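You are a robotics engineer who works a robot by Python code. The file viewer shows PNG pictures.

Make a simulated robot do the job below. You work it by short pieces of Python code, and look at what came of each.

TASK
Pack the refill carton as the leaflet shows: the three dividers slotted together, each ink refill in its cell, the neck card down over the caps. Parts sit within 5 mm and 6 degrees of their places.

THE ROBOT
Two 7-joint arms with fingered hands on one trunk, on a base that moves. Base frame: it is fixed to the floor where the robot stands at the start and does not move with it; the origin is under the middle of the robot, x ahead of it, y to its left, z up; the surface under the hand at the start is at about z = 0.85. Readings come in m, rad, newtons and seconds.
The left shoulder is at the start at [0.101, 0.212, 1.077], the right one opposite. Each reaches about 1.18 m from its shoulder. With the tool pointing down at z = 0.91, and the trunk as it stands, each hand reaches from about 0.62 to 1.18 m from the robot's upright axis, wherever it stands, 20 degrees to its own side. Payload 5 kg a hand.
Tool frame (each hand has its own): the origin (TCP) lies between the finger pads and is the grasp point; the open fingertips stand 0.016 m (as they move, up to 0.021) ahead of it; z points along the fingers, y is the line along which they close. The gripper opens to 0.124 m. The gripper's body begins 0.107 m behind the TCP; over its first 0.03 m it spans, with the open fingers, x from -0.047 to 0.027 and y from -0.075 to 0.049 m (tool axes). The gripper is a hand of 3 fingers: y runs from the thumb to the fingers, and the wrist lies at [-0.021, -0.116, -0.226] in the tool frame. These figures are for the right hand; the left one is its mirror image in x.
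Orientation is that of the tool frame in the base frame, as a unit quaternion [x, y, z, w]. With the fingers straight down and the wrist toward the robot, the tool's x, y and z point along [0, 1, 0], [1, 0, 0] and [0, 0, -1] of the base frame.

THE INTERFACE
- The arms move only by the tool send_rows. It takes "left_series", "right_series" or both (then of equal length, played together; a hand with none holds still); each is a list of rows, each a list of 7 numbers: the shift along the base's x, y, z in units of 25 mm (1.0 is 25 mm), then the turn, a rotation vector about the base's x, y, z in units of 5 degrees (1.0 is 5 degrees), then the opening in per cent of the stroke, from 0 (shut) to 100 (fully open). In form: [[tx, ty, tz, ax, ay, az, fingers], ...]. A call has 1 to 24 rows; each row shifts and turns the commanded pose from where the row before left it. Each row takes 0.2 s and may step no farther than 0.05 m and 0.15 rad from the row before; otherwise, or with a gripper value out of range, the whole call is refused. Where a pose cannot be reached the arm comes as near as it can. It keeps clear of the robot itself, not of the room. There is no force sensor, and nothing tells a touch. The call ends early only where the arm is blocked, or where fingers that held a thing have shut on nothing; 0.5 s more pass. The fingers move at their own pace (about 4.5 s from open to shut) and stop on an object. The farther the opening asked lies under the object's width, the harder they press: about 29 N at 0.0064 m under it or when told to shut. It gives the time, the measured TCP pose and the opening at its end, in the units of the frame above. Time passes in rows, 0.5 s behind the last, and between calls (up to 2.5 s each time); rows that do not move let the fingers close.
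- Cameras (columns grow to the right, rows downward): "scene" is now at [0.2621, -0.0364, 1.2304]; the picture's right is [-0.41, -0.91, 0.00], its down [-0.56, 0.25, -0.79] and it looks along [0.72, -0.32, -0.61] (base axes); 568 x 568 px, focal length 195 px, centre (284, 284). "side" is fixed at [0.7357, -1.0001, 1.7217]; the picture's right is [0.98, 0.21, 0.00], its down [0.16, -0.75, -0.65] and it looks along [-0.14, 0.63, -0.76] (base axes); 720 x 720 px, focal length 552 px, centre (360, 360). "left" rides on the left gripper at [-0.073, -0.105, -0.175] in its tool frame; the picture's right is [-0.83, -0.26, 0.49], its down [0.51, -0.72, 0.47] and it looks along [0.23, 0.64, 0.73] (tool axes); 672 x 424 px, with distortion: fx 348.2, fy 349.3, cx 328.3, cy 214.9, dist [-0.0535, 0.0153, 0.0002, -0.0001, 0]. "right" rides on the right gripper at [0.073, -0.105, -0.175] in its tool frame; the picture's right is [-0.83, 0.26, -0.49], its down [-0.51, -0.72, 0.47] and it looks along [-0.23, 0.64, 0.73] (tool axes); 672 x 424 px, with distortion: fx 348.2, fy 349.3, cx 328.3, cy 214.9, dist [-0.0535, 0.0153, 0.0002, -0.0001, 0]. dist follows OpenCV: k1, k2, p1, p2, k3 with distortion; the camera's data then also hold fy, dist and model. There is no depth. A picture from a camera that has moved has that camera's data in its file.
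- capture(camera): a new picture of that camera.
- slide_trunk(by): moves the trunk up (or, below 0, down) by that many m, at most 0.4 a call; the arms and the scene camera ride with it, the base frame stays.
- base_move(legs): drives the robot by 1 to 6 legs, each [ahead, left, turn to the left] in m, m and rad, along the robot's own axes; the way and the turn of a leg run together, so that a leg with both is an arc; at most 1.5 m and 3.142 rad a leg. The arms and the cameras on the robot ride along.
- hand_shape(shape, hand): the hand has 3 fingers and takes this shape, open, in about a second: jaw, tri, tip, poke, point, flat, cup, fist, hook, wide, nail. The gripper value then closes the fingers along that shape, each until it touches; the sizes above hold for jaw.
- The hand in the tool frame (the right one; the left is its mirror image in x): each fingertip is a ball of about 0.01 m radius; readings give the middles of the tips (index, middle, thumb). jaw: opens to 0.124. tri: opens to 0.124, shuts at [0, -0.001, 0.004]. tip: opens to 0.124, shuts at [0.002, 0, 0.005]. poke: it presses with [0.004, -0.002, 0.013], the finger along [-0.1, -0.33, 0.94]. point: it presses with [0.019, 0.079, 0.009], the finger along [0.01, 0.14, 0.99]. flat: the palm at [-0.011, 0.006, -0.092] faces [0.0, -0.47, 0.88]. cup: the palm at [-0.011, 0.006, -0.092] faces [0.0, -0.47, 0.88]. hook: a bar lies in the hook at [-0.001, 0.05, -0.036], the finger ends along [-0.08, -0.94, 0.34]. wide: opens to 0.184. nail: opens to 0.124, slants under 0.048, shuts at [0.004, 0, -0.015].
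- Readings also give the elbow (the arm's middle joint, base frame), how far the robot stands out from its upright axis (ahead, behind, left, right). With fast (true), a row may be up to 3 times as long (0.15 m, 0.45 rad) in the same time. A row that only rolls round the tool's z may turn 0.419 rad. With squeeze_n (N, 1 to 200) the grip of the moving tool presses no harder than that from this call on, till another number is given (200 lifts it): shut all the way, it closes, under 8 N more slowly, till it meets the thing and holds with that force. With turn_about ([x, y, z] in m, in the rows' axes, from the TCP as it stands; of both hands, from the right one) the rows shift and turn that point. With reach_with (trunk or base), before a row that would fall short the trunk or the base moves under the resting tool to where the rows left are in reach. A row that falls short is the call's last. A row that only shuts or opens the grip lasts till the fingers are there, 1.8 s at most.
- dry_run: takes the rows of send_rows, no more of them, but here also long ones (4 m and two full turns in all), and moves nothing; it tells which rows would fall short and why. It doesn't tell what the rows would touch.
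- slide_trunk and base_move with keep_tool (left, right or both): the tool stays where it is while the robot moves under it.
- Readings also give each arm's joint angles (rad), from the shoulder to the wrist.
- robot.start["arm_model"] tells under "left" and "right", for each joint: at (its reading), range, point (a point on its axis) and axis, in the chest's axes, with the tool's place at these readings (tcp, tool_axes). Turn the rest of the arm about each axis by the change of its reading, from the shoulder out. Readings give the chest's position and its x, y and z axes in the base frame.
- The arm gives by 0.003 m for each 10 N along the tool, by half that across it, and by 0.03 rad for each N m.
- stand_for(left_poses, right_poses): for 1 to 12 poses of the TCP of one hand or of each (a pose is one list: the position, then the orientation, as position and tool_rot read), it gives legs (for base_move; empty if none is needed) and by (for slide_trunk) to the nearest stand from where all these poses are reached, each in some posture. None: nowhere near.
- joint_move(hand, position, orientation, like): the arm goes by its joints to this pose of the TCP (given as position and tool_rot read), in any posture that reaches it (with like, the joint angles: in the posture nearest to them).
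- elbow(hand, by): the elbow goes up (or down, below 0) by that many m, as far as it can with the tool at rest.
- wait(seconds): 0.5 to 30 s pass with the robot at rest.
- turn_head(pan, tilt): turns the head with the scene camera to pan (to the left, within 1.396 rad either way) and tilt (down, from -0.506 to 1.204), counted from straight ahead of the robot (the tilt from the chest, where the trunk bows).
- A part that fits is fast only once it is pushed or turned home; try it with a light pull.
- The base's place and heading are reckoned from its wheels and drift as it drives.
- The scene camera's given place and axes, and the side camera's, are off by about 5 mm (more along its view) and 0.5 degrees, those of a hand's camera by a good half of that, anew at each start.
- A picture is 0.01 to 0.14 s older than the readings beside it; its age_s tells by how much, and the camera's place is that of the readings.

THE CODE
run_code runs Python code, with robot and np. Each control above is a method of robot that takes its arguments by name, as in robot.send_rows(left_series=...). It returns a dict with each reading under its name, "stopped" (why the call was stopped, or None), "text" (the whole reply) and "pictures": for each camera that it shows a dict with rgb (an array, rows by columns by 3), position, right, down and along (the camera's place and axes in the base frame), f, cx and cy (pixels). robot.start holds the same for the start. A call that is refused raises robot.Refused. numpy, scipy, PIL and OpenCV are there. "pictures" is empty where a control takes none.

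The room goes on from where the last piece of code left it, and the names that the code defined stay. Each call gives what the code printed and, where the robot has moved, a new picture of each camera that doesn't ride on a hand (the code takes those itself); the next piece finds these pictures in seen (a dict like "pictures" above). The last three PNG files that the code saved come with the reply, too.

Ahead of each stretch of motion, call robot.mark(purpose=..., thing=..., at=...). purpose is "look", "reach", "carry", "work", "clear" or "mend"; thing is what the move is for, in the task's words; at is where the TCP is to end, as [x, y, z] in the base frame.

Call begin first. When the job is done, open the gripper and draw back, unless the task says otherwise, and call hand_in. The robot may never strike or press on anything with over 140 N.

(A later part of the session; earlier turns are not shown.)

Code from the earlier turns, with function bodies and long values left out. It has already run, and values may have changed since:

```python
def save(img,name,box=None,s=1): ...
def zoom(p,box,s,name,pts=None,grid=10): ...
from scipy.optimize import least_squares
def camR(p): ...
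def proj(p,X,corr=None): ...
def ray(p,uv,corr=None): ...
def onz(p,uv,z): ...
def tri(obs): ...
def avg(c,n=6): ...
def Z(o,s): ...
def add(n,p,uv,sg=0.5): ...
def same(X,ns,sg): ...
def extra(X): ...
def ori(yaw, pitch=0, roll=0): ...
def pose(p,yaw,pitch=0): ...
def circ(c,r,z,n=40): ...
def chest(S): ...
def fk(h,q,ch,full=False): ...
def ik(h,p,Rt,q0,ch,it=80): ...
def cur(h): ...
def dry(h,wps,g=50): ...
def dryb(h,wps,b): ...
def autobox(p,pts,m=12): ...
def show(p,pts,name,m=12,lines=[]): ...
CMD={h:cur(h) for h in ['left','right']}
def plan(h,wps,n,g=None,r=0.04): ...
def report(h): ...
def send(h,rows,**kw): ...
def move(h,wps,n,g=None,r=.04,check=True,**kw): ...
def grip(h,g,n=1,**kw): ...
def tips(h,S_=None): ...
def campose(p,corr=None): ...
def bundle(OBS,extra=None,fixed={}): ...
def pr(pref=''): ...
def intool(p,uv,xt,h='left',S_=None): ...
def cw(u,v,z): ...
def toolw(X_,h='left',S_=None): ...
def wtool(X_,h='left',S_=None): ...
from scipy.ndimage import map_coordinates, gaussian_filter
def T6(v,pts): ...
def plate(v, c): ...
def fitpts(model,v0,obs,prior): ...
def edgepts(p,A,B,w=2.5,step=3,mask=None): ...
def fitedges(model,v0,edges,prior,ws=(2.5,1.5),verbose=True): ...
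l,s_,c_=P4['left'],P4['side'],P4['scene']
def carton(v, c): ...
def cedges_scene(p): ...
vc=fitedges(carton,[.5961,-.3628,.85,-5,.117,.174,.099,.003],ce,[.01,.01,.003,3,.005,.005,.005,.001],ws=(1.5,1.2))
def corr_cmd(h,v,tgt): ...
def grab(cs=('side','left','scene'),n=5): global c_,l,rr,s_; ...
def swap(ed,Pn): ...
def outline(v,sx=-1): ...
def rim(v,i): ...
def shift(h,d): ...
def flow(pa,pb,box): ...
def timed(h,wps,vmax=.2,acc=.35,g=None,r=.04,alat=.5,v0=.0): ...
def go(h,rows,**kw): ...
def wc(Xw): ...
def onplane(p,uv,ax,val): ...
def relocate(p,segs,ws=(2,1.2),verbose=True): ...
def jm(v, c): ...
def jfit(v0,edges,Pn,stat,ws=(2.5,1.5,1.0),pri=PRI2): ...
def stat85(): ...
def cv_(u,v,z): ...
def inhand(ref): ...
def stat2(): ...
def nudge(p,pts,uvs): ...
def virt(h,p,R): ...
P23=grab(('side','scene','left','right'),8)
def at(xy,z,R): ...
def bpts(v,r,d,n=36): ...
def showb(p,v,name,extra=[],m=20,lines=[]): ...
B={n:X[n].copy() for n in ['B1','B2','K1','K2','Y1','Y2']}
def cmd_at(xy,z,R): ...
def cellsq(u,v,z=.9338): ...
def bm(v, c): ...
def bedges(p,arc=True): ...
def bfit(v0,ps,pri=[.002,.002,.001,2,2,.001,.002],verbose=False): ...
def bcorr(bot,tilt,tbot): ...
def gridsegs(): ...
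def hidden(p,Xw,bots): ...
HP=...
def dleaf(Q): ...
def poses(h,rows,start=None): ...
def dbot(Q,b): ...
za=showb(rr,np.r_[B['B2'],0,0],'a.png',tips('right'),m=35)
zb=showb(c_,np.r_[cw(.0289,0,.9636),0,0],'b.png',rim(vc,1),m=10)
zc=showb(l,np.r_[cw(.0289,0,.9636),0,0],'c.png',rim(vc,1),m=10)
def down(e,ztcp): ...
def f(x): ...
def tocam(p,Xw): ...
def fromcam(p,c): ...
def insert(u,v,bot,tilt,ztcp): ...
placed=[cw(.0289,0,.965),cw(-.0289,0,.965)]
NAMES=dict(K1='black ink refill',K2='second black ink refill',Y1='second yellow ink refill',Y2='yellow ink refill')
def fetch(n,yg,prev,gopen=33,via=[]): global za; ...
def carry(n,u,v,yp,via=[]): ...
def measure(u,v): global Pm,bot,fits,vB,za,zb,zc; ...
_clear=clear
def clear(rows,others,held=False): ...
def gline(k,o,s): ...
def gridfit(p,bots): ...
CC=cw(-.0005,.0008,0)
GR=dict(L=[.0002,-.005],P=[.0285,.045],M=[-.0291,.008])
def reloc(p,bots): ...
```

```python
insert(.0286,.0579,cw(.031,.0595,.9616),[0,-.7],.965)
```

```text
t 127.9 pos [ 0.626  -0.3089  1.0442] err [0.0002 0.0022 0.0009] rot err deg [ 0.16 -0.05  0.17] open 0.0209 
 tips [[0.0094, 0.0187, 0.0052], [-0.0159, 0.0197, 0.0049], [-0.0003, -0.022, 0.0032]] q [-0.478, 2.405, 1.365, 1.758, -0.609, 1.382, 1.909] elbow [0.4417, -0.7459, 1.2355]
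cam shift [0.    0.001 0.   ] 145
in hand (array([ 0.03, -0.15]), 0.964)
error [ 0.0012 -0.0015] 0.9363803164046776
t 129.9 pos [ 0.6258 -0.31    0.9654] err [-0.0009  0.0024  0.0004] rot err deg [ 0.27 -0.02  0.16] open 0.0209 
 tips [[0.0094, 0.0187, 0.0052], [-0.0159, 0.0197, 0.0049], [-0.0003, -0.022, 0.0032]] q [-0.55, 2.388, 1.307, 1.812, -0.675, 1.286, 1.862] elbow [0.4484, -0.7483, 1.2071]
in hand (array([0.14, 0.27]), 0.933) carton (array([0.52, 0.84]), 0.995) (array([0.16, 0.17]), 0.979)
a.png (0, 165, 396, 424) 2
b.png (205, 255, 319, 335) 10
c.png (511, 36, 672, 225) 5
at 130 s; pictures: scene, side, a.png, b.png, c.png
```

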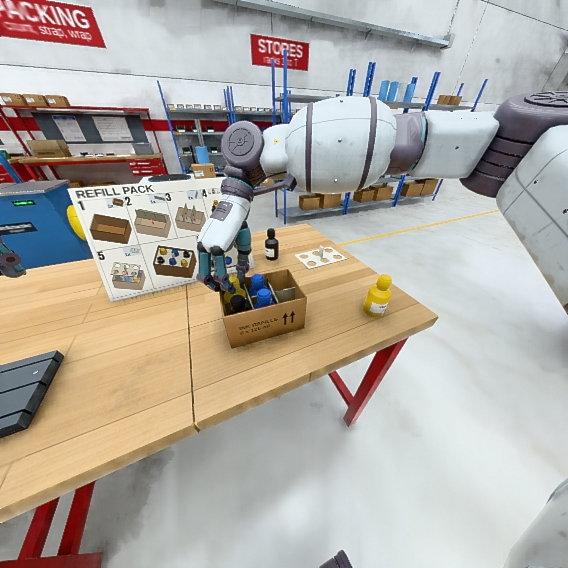

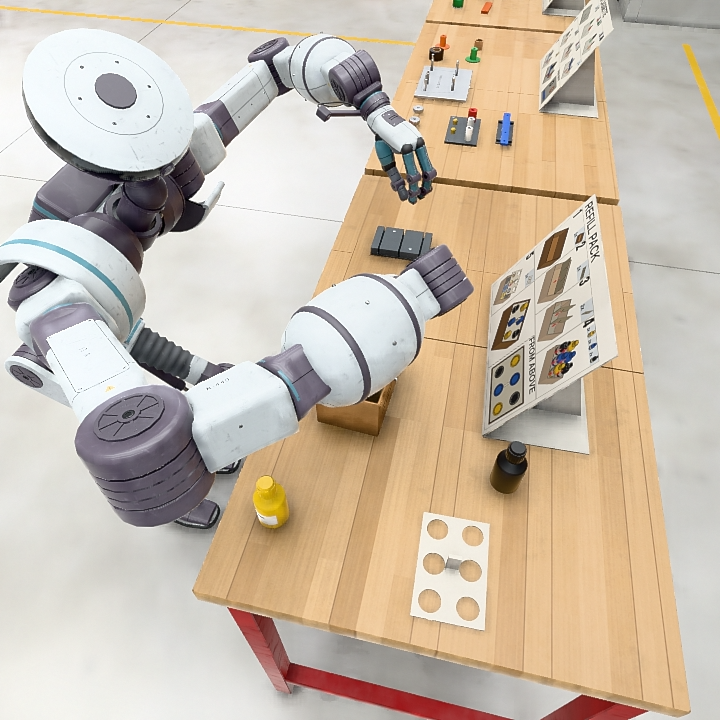

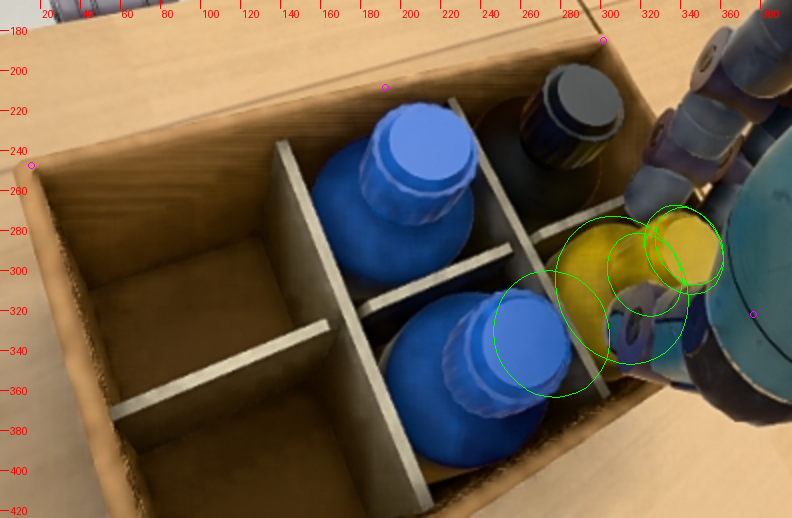

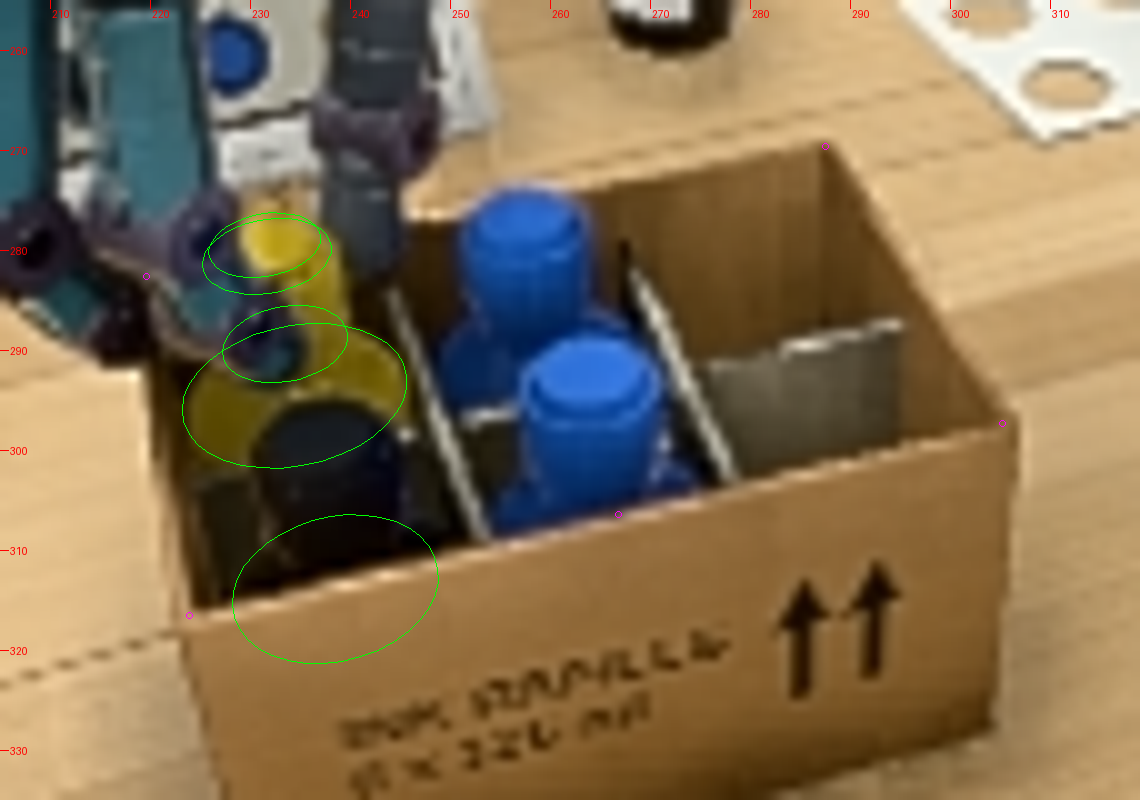

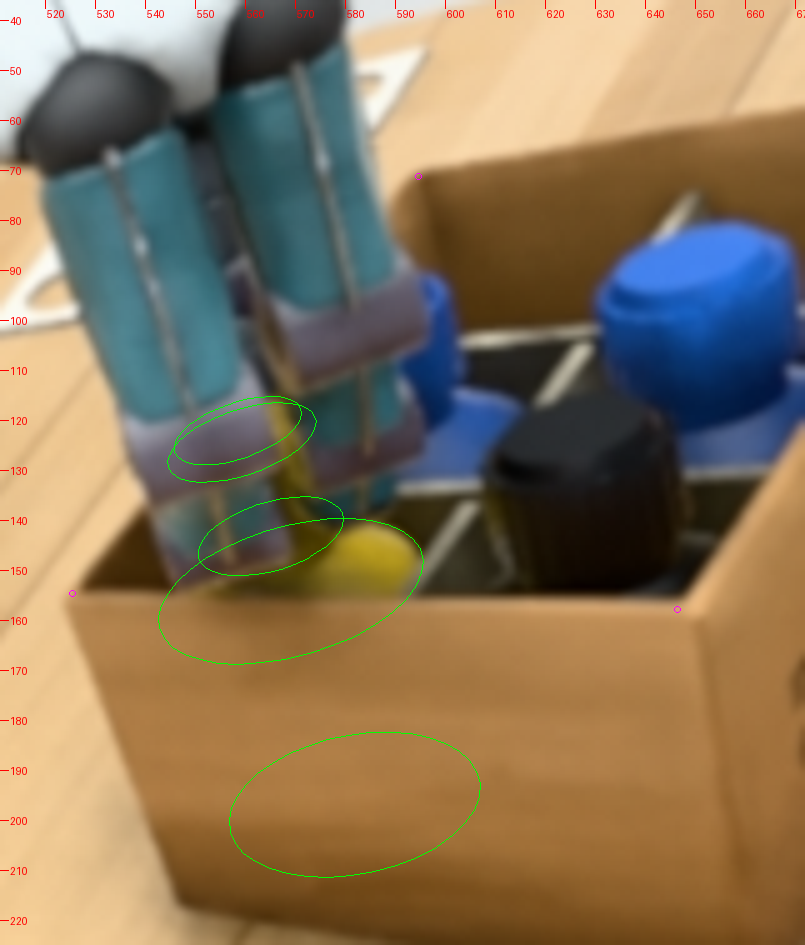

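```python
B['Y2']=cw(.0287,.0575,.965); placed.append(B['Y2'])
p0,Ra=CMD['right']; ERR=np.array([-.0006,.0013,.0001])
rows=timed('right',[(np.r_[p0[:2],1.012],Ra),cmd_at(B['K2'],1.007,ori(58)),cmd_at(B['K2'],.9565,ori(58))],r=[(.025,.06),(.06,.024)],vmax=.2)
dl=min((dleaf(p+R.apply(HP[:,:3]))-HP[:,3]).min() for p,R in poses('right',rows)); print(dl); assert dl>.02
fetch('K2',58,NAMES['Y2'],gopen=30)
for c,p in (('scene',c_),('left',l)): print(c,gridfit(p,placed))
```

```text
0.01628847448198728
Traceback (most recent call last):
  File "code62", line 5, in <module>
    dl=min((dleaf(p+R.apply(HP[:,:3]))-HP[:,3]).min() for p,R in poses('right',rows)); print(dl); assert dl>.02
                                                                                                         ^^^^^^
AssertionError
at 130 s; pictures: none, as the robot has not moved
```

```python
via=[cmd_at([.76,-.45],1.01,ori(82))]
rows=timed('right',[(np.r_[p0[:2],1.012],Ra)]+via+[cmd_at(B['K2'],1.007,ori(58)),cmd_at(B['K2'],.9565,ori(58))],r=[(.025,.06),(.07,.07),(.06,.024)],vmax=.2)
dl=min((dleaf(p+R.apply(HP[:,:3]))-HP[:,3]).min() for p,R in poses('right',rows)); print(dl); assert dl>.025
fetch('K2',58,NAMES['Y2'],gopen=30,via=via)
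for c,p in (('scene',c_),('left',l)): print(c,gridfit(p,placed))
```

```text
0.016284657832425872
Traceback (most recent call last):
  File "code63", line 4, in <module>
    dl=min((dleaf(p+R.apply(HP[:,:3]))-HP[:,3]).min() for p,R in poses('right',rows)); print(dl); assert dl>.025
                                                                                                         ^^^^^^^
AssertionError
at 130 s; pictures: none, as the robot has not moved
```

```python
for p,R in poses('right',rows):
    d=dleaf(p+R.apply(HP[:,:3]))-HP[:,3]; print(p,round(d.min(),3),d.argmin())
print(B)
```

```text
[ 0.6267 -0.3124  0.9679] 0.205 11
[ 0.6267 -0.3124  0.9759] 0.209 11
[ 0.6268 -0.3125  0.99  ] 0.216 11
[ 0.6324 -0.3185  1.0047] 0.221 11
[ 0.6462 -0.3332  1.0112] 0.215 12
[ 0.6637 -0.3517  1.0114] 0.203 12
[ 0.6811 -0.3702  1.0111] 0.191 12
[ 0.6986 -0.3887  1.0108] 0.177 4
[ 0.716  -0.4073  1.0106] 0.159 4
[ 0.7337 -0.4256  1.0103] 0.141 4
[ 0.7535 -0.4421  1.0099] 0.121 4
[ 0.776  -0.4562  1.0094] 0.099 4
[ 0.8008 -0.4677  1.0088] 0.074 5
[ 0.8271 -0.4777  1.0082] 0.049 5
[ 0.853  -0.4875  1.0063] 0.032 6
[ 0.8715 -0.4945  0.9976] 0.019 6
[ 0.8771 -0.4966  0.9815] 0.017 6
[ 0.8771 -0.4966  0.9673] 0.016 6
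[ 0.8771 -0.4966  0.9593] 0.017 6
[ 0.8771 -0.4966  0.9564] 0.017 6
{'B1': array([ 0.6248, -0.3654,  0.965 ]), 'B2': array([ 0.5672, -0.3602,  0.965 ]), 'K1': array([ 0.5725, -0.3033,  0.965 ]), 'K2': array([ 0.8793, -0.4965,  0.9606]), 'Y1': array([ 0.5076, -0.6401,  0.9606]), 'Y2': array([ 0.6293, -0.3072,  0.965 ])}
at 130 s; pictures: none, as the robot has not moved
```

```python
rows=timed('right',[(np.r_[p0[:2],1.012],Ra),cmd_at(B['K2'],1.007,ori(36)),cmd_at(B['K2'],.9565,ori(36))],r=[(.025,.06),(.06,.024)],vmax=.2)
dl=min((dleaf(p+R.apply(HP[:,:3]))-HP[:,3]).min() for p,R in poses('right',rows)); print(dl,len(rows)); assert dl>.024
fetch('K2',36,NAMES['Y2'],gopen=30)
for c,p in (('scene',c_),('left',l)): print(c,gridfit(p,placed))
```

```text
0.02467309810457246 22
t 131.3 pos [ 0.6258 -0.31    0.9656] err [-0.0009  0.0024  0.0006] rot err deg [ 0.16 -0.05  0.17] open 0.035 
 tips [[0.0089, 0.0289, 0.0053], [-0.016, 0.028, 0.005], [-0.0002, -0.0291, 0.0042]] q [-0.55, 2.388, 1.307, 1.812, -0.675, 1.286, 1.862] elbow [0.4484, -0.7483, 1.2071]
22 rows
t 136.1 pos [ 0.8771 -0.4921  0.9548] err [-0.0007  0.0036 -0.0016] rot err deg [ 0.   0.  -0.1] open 0.0473 
 tips [[0.0089, 0.0339, 0.005], [-0.0155, 0.0342, 0.0055], [0.0001, -0.0352, 0.0049]] q [-0.339, 2.337, 0.881, 1.524, -1.073, 0.728, 3.011] elbow [0.4032, -0.7724, 1.2544]
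a.png (211, 206, 396, 397) 5
cap in tool [-0.0049 -0.0008 -0.0058]
b.png box (203, 253, 321, 332) scale 9
c.png box (509, 34, 672, 173) scale 7
carton (array([0.3 , 0.62]), 0.995) (array([0.12, 0.2 ]), 0.981)
scene {'L': (-0.0008, 0.005, 27), 'P': (0.0277, 0.035, 46), 'M': (-0.0297, 0.003, 45)}
left {'L': (0.0, -0.01, 17), 'P': (0.0263, 0.04, 11), 'M': (-0.0307, 0.018, 9)}
at 136 s; pictures: scene, side, a.png, b.png, c.png
```

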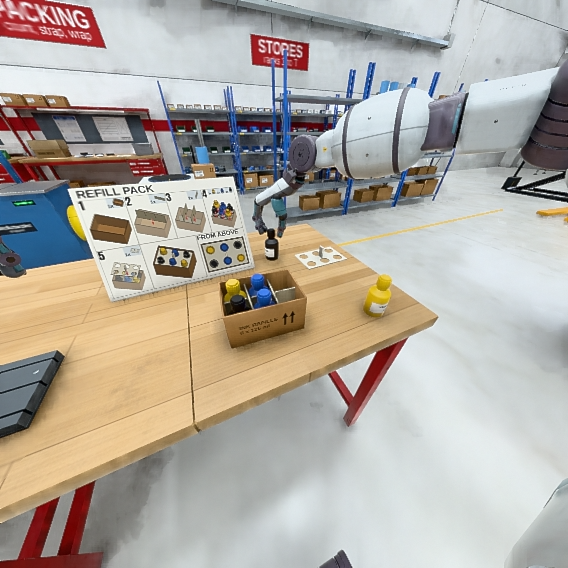

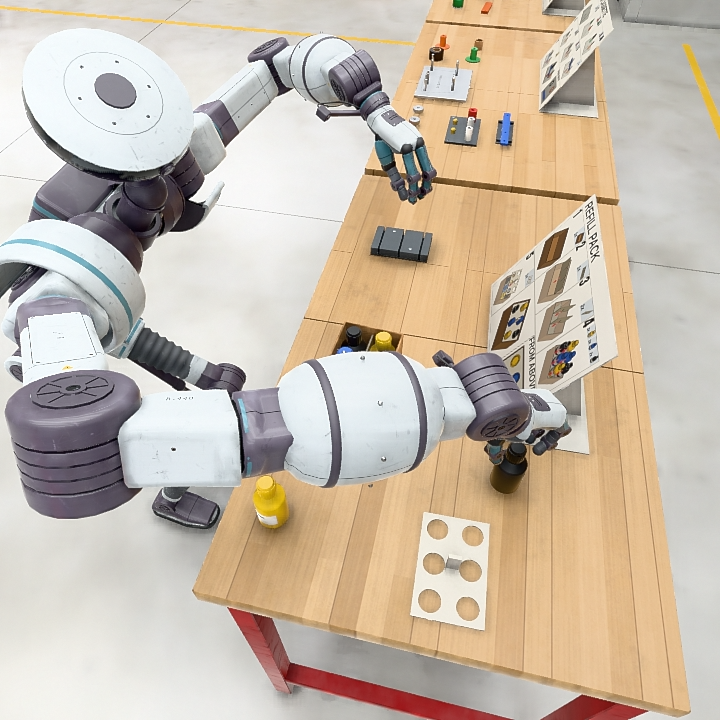

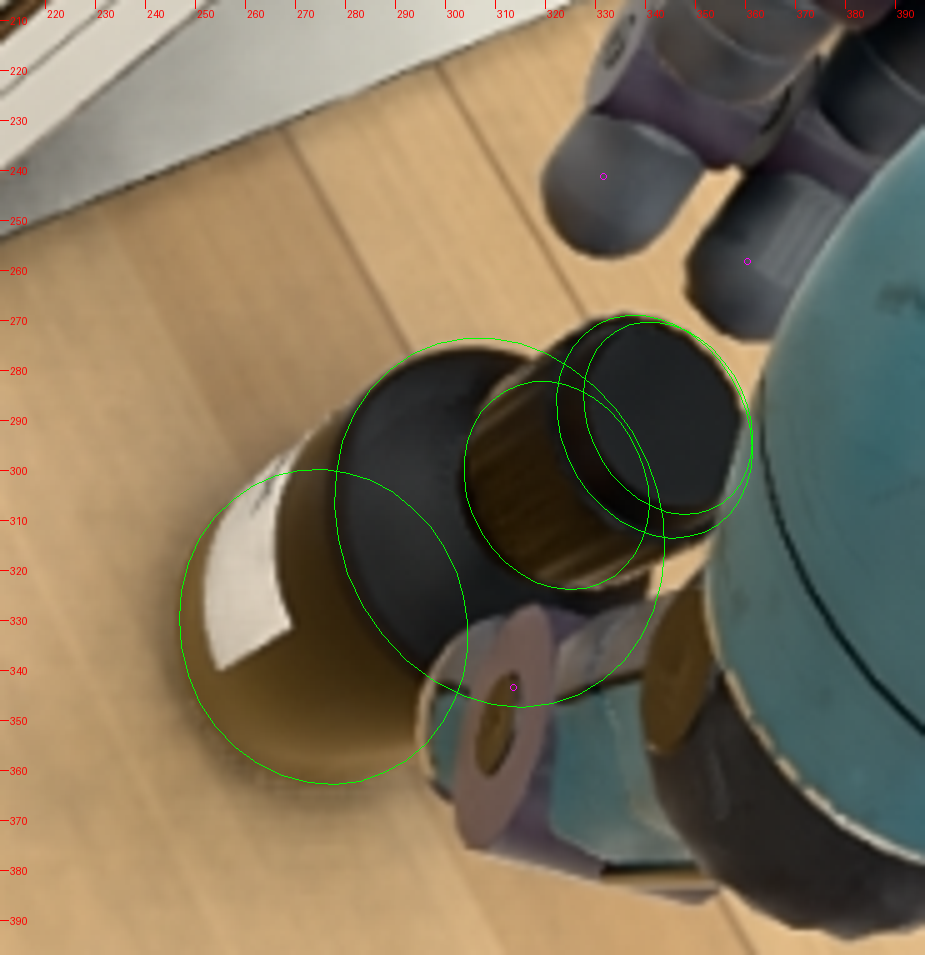

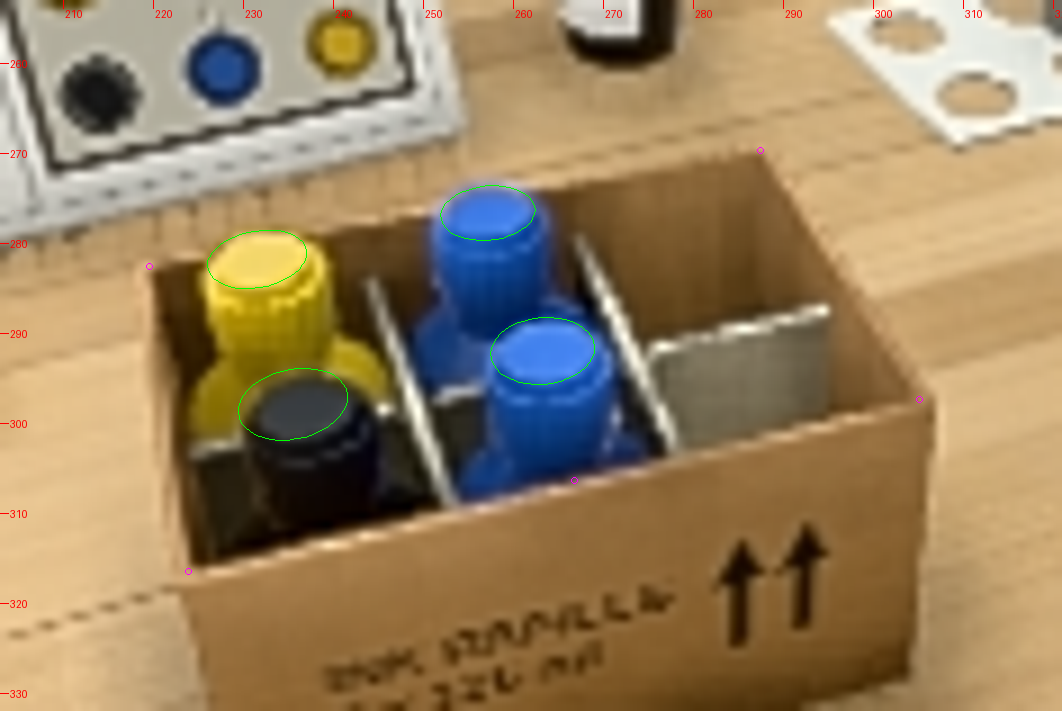

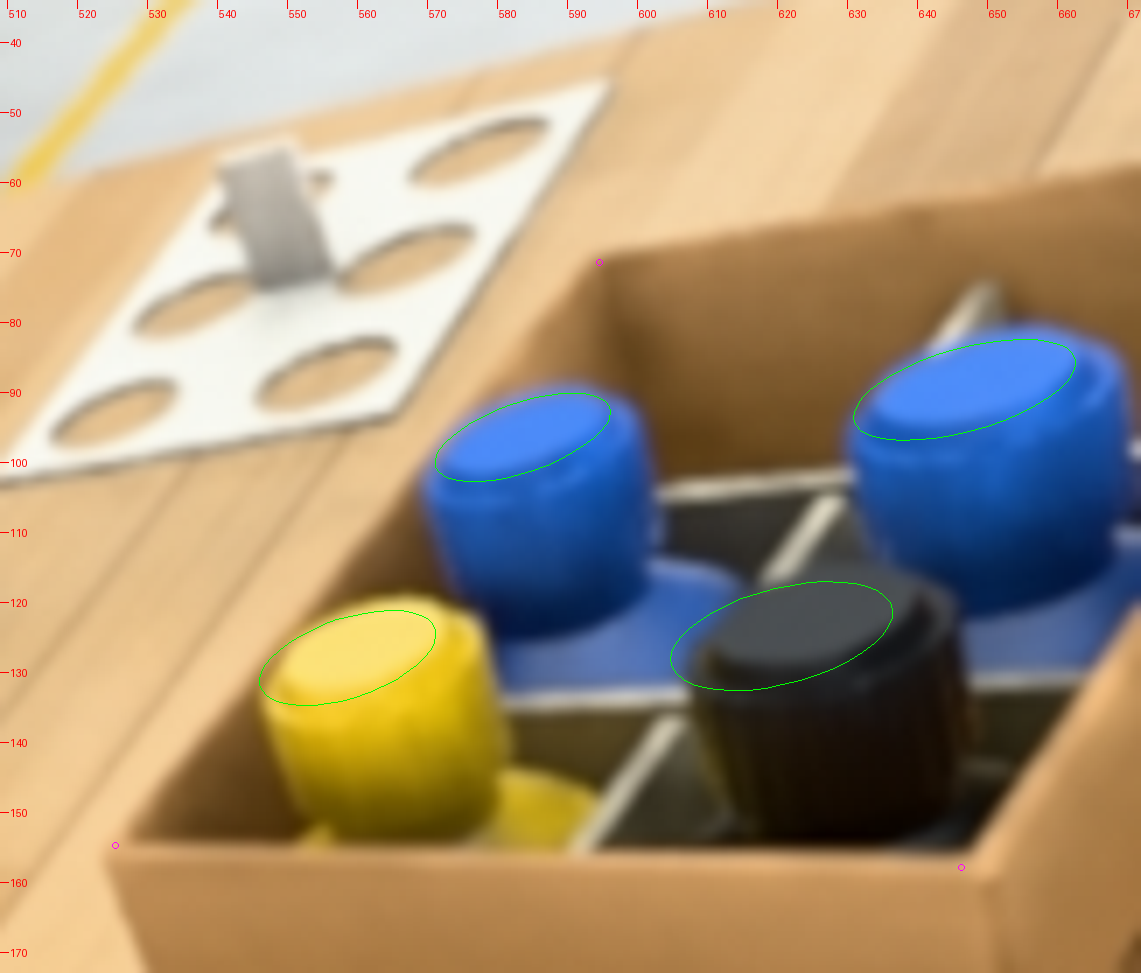

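```python
GR=dict(L=[.0002,-.005],P=[.0281,.035],M=[-.0294,.008])
p0,Ra=CMD['right']; cell=cw(.0288,-.0577,0); ok=[]
for yp in (44,52,120):
    t=dry('right',[(np.r_[p0[:2],1.094],Ra),cmd_at(cell,1.094,ori(yp)),cmd_at(cell,.965,ori(yp-3))]); print(yp,t[:120])
    if t.startswith('every'): ok.append(yp)
rows=timed('right',[(np.r_[p0[:2],1.094],Ra),cmd_at(cell,1.094,ori(ok[0]))],r=[(.06,.07)]); _clear(rows,['B1'],True)
carry('K2',.0288,-.0577,ok[0])
```

```text
44 every row is in reach
right fingertips at the last pose, as now bent (base frame): [[0.637, -0.394, 0.961], [0.653, -0.4
52 every row is in reach
right fingertips at the last pose, as now bent (base frame): [[0.633, -0.392, 0.961], [0.651, -0.4
120 every row is in reach
right fingertips at the last pose, as now bent (base frame): [[0.594, -0.401, 0.961], [0.615, -0.3
leaflet 0.027 at 0 end 0.234 bottles 0.03 at 15 of 16
t 138.1 pos [ 0.8768 -0.4925  0.9549] err [-0.001   0.0032 -0.0015] rot err deg [-0.05 -0.1  -0.1 ] open 0.0188 
 tips [[0.0084, 0.017, 0.0054], [-0.0162, 0.0183, 0.0051], [-0.0008, -0.0235, 0.0039]] q [-0.339, 2.337, 0.881, 1.525, -1.073, 0.728, 3.011] elbow [0.4036, -0.7746, 1.2534]
leaflet 0.027 at 0 end 0.219 bottles 0.017 at 14 of 16
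16 rows
t 141.7 pos [ 0.617  -0.4195  1.0658] err [-0.0014  0.0009 -0.0001] rot err deg [-0.27  0.24  0.2 ] open 0.0169 
 tips [[0.0089, 0.0156, 0.0066], [-0.0145, 0.0182, 0.0051], [0.0, -0.0234, 0.0035]] q [0.431, 2.395, 0.379, 2.147, -0.744, 0.581, 3.004] elbow [0.2099, -0.7634, 1.4229]
cam shift [0.001 0.001 0.   ] 129
top [ 0.0253 -0.0643  1.0692] bottom [ 0.0291 -0.0581  0.9612] tilt [ 3.1116 -2.2734] r,h [0.0253 0.1082]
top [ 0.0278 -0.0586  1.0694] bottom [ 0.0284 -0.0633  0.9612] tilt [-2.4968 -0.1301] r,h [0.0245 0.1082]
top [ 0.0272 -0.0567  1.0701] bottom [ 0.0275 -0.0639  0.9625] tilt [-3.8125  0.2106] r,h [0.025  0.1078]
top [ 0.0198 -0.0607  1.0703] bottom [ 0.027  -0.0601  0.9628] tilt [-0.0134 -3.8206] r,h [0.0241 0.1077]
a.png (113, 171, 370, 424) 3
b.png (209, 218, 315, 326) 9
c.png (306, 312, 412, 418) 9
at 142 s; pictures: scene, side, a.png, b.png, c.png
```

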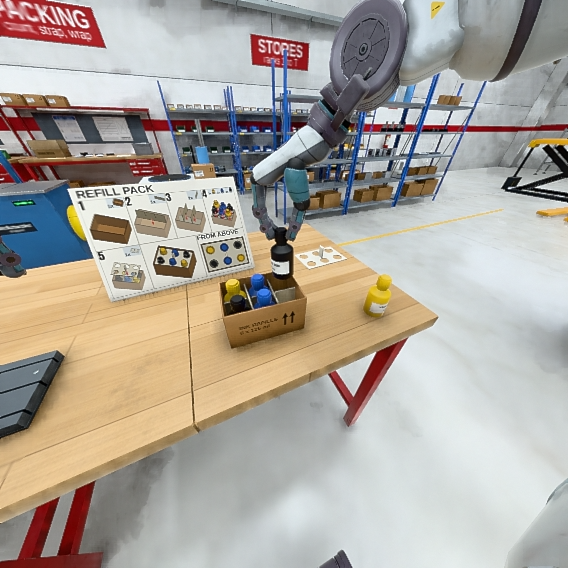

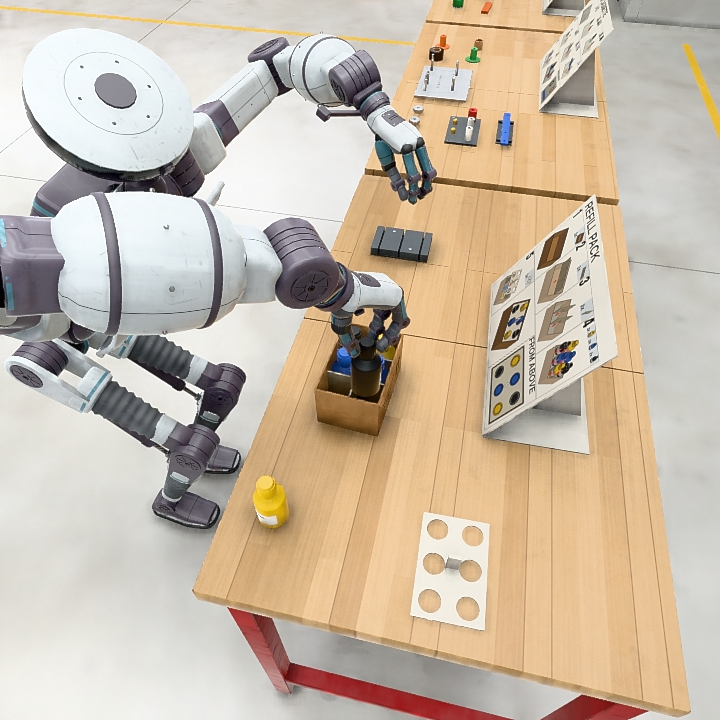

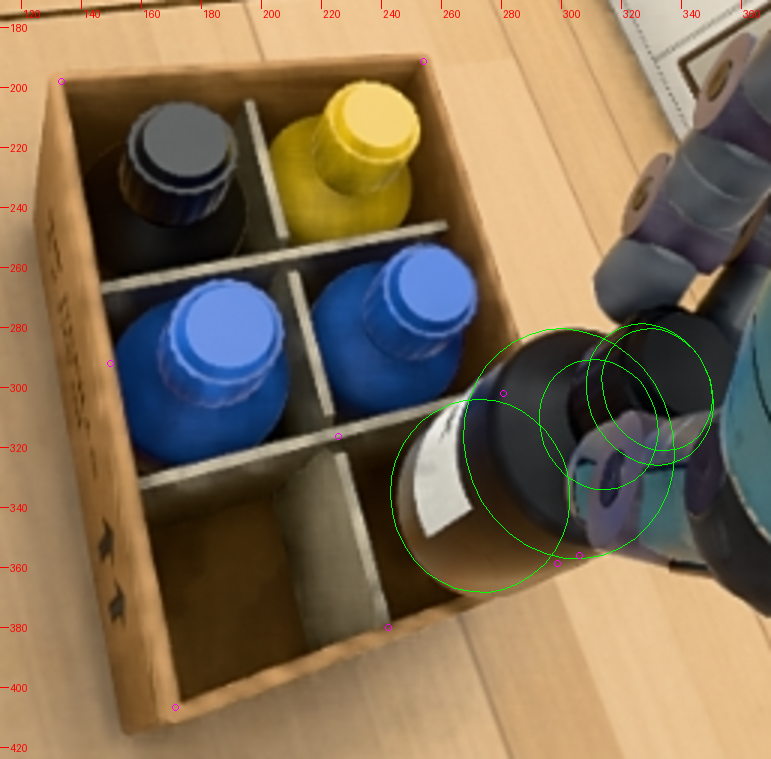

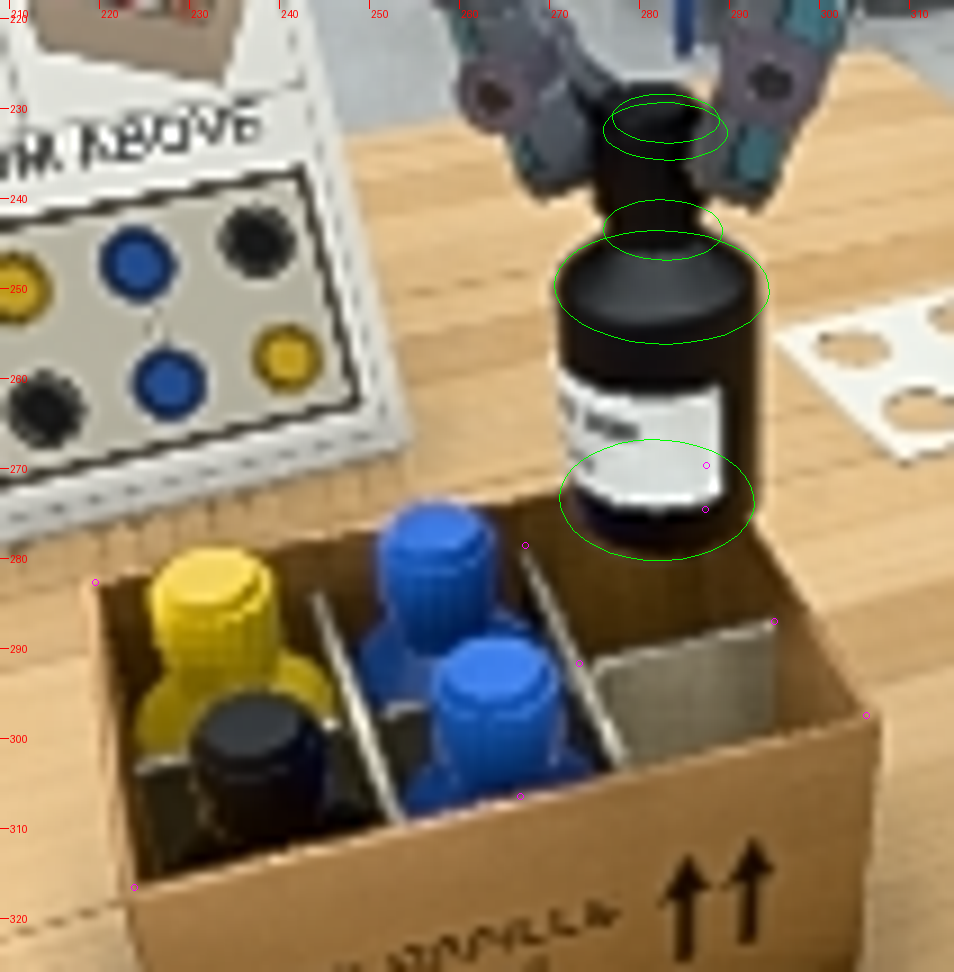

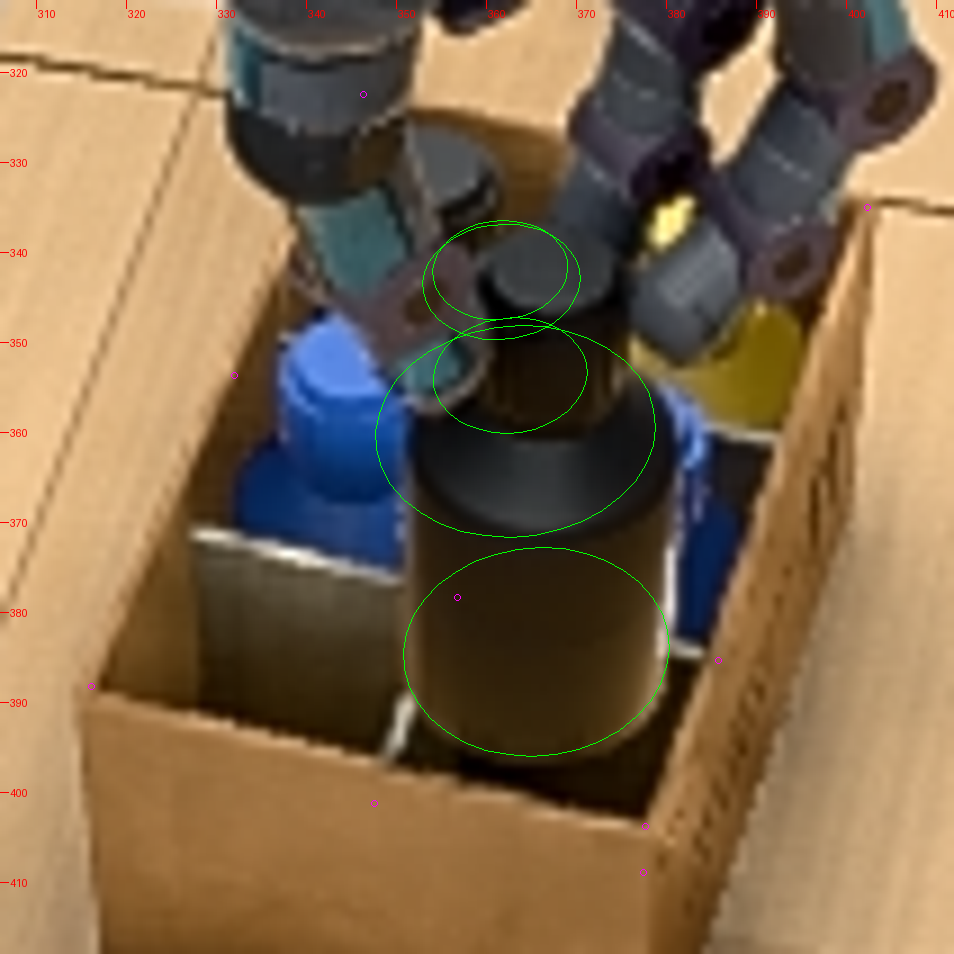

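```python
def mfit(v0,obs):
    # obs: (pic, radius, depth, kind, value) kind in l,r,t,b or c
    def f(v):
        r=[]
        for p,rad,d,k,val in obs:
            u=proj(p,bpts(v,rad,d,120))
            if k=='c': r+=list((u.min(0)+u.max(0))/2-val)
            else: r.append({'l':u[:,0].min(),'r':u[:,0].max(),'t':u[:,1].min(),'b':u[:,1].max()}[k]-val[0 if k in 'lr' else 1])
        return np.r_[np.array(r)/.5,(v-v0)/[.003,.003,.001,3,3]]
    s=least_squares(f,v0,x_scale=[1e-3]*3+[1,1]); v=s.x; b=bpts(v,0,.109,1)[0]
    print(np.round(s.fun[:-5]*.5,1),'top',wc(v[:3]),'bottom',wc(b),'tilt',v[3:]); return v,b
rb=.0254
obs=[(s_,.012,0,'c',zc(553,266)),(s_,rb,.109,'b',zc(0,762)),(s_,rb,.109,'l',zc(403,0)),(s_,rb,.109,'r',zc(668,0)),(s_,rb,.044,'l',zc(407,0)),(s_,rb,.044,'r',zc(681,0)),
 (c_,rb,.044,'l',zb(556,0)),(c_,rb,.044,'r',zb(762,0)),(c_,rb,.109,'r',zb(758,0)),(c_,rb,.109,'b',zb(0,554)),
 (rr,rb,.109,'l',za(397,0)),(rr,rb,.109,'b',za(0,598)),(rr,.014,.003,'t',za(0,306))]
vm,bm_=mfit(np.r_[cw(.028,-.058,1.071),0,0],obs)
PROF=[(rb,.109),(rb,.044),(.014,.028),(.014,.003),(.012,0)]
showb(rr,vm,'a.png',m=25); showb(l,vm,'b.png',m=15); showb(s_,vm,'c.png',m=12)
```

```text
[-0.2  0.3  0.1  0.  -0.2 -0.2  0.2 -0.8 -0.4  0.3 -0.1  0.  -0.   0.1] top [ 0.0286 -0.0587  1.0715] bottom [ 0.0274 -0.0623  0.9626] tilt [-1.8462  0.7835]
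a.png (220, 248, 385, 395) 6
b.png (555, 0, 653, 95) 10
c.png (338, 324, 393, 408) 11
at 142 s; pictures: a.png, b.png, c.png
```

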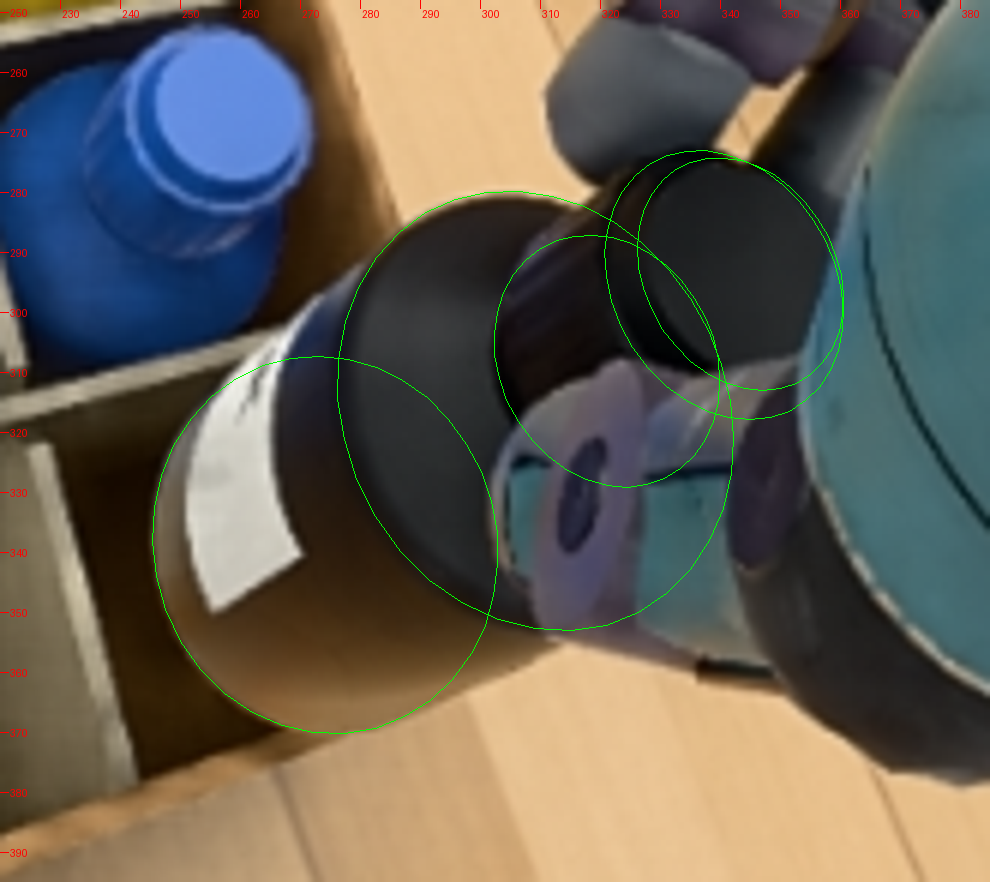

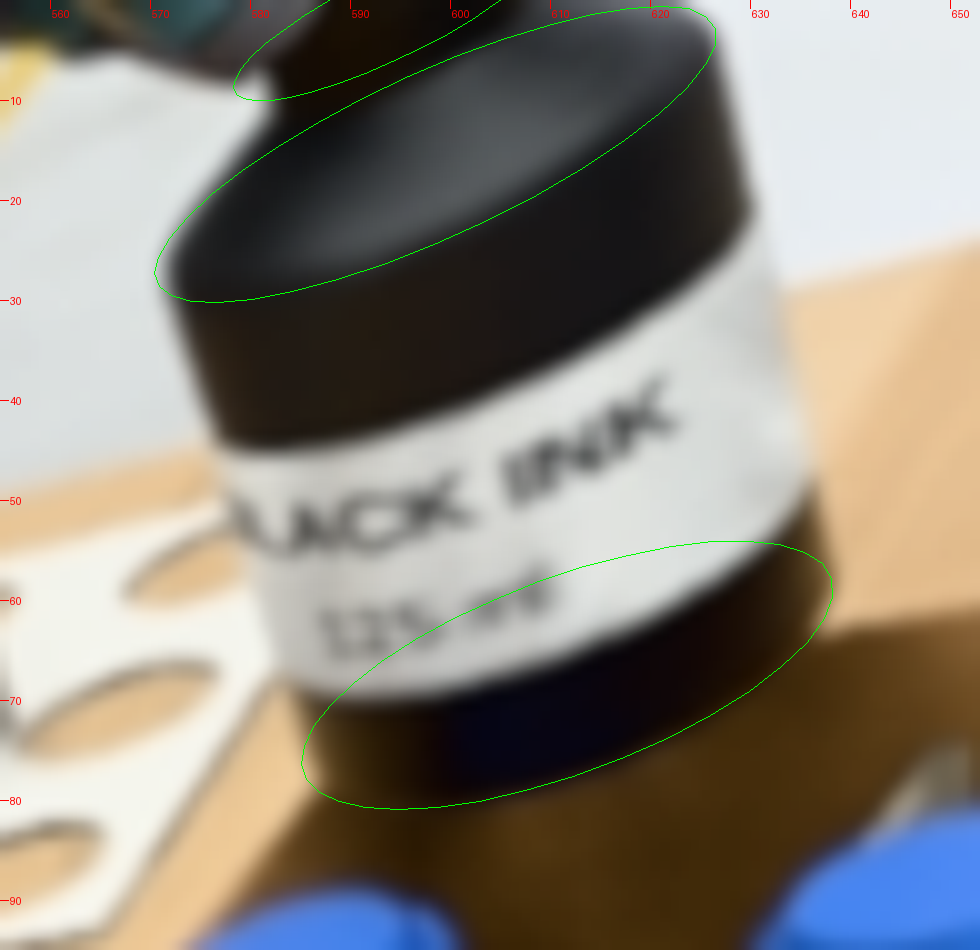

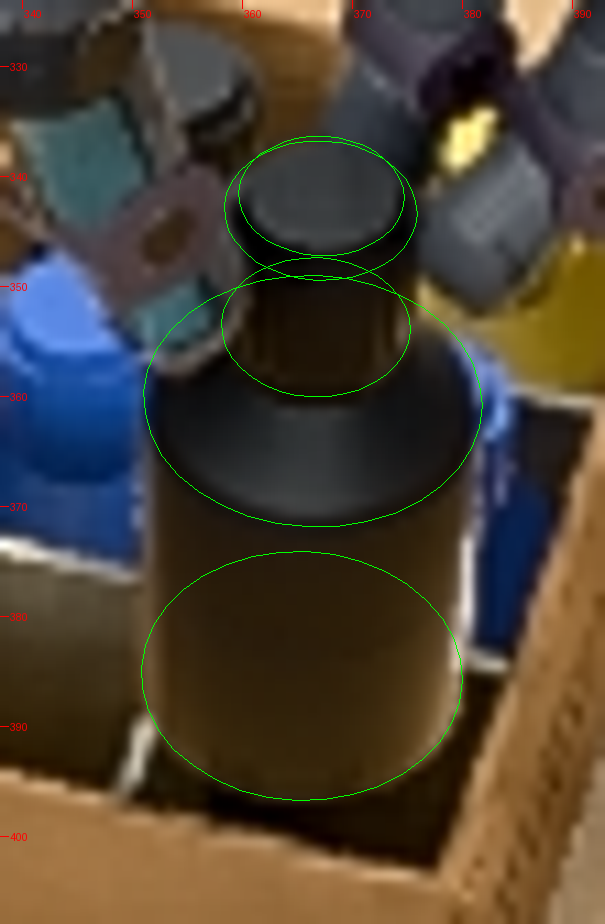

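```python
def insert(u,v,bot,tilt,ztcp):
    ref=rr; c=tocam(ref,bot)
    move('right',[bcorr(bot,tilt,cw(u,v,bot[2]-.005)),bcorr(bot,tilt,cw(u,v,.9395))],5,r=.002)
    grab(('side','scene','right','left'),5); reloc(rr,[cw(u,v,1.048)]+placed)
    a=flow(ref,rr,(322,270,352,303)); print('in hand',a)
    b=wc(fromcam(rr,c)); e=np.array([u,v])-b[:2]; print('error',e,b[2])
    if abs(e).max()>.0022 or a is None or abs(a[0]).max()>.7:
        vb=np.r_[cw(b[0],b[1],b[2]+.109),0,0]; showb(rr,vb,'a.png',rim(vc,1)); showb(c_,vb,'b.png',rim(vc,1),m=14); showb(s_,vb,'c.png',rim(vc,1),m=14); print('held'); return False
    return down(e*.8,ztcp)
insert(.0287,-.0576,bm_,vm[3:],.9655)
```

```text
t 143.3 pos [ 0.6167 -0.4169  1.0446] err [-0.002   0.0023  0.0016] rot err deg [-0.11  0.17 -0.05] open 0.0169 
 tips [[0.0082, 0.0158, 0.0057], [-0.0147, 0.0178, 0.0042], [0.0011, -0.0239, 0.0041]] q [0.415, 2.386, 0.346, 2.182, -0.766, 0.497, 3.007] elbow [0.2125, -0.7695, 1.4159]
cam shift [0.0012 0.0022 0.    ] 115
in hand (array([0.14, 0.32]), 0.988)
error [-0.0005 -0.0005] 0.9385981003645933
t 145.5 pos [ 0.6176 -0.4174  0.9643] err [-0.0007  0.0022 -0.0012] rot err deg [-0.11  0.17 -0.05] open 0.0164 
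 tips [[0.0082, 0.0158, 0.0057], [-0.0147, 0.0178, 0.0042], [0.0005, -0.0238, 0.0035]] q [0.333, 2.468, 0.23, 2.243, -0.759, 0.274, 2.946] elbow [0.2515, -0.7408, 1.428]
in hand (array([ 0.37, -0.18]), 0.933) carton (array([0.61, 0.42]), 0.997) (array([0.3 , 0.12]), 0.977)
a.png (127, 102, 398, 416) 3
b.png (205, 253, 319, 330) 10
c.png (511, 36, 672, 171) 7
at 145 s; pictures: scene, side, a.png, b.png, c.png
```

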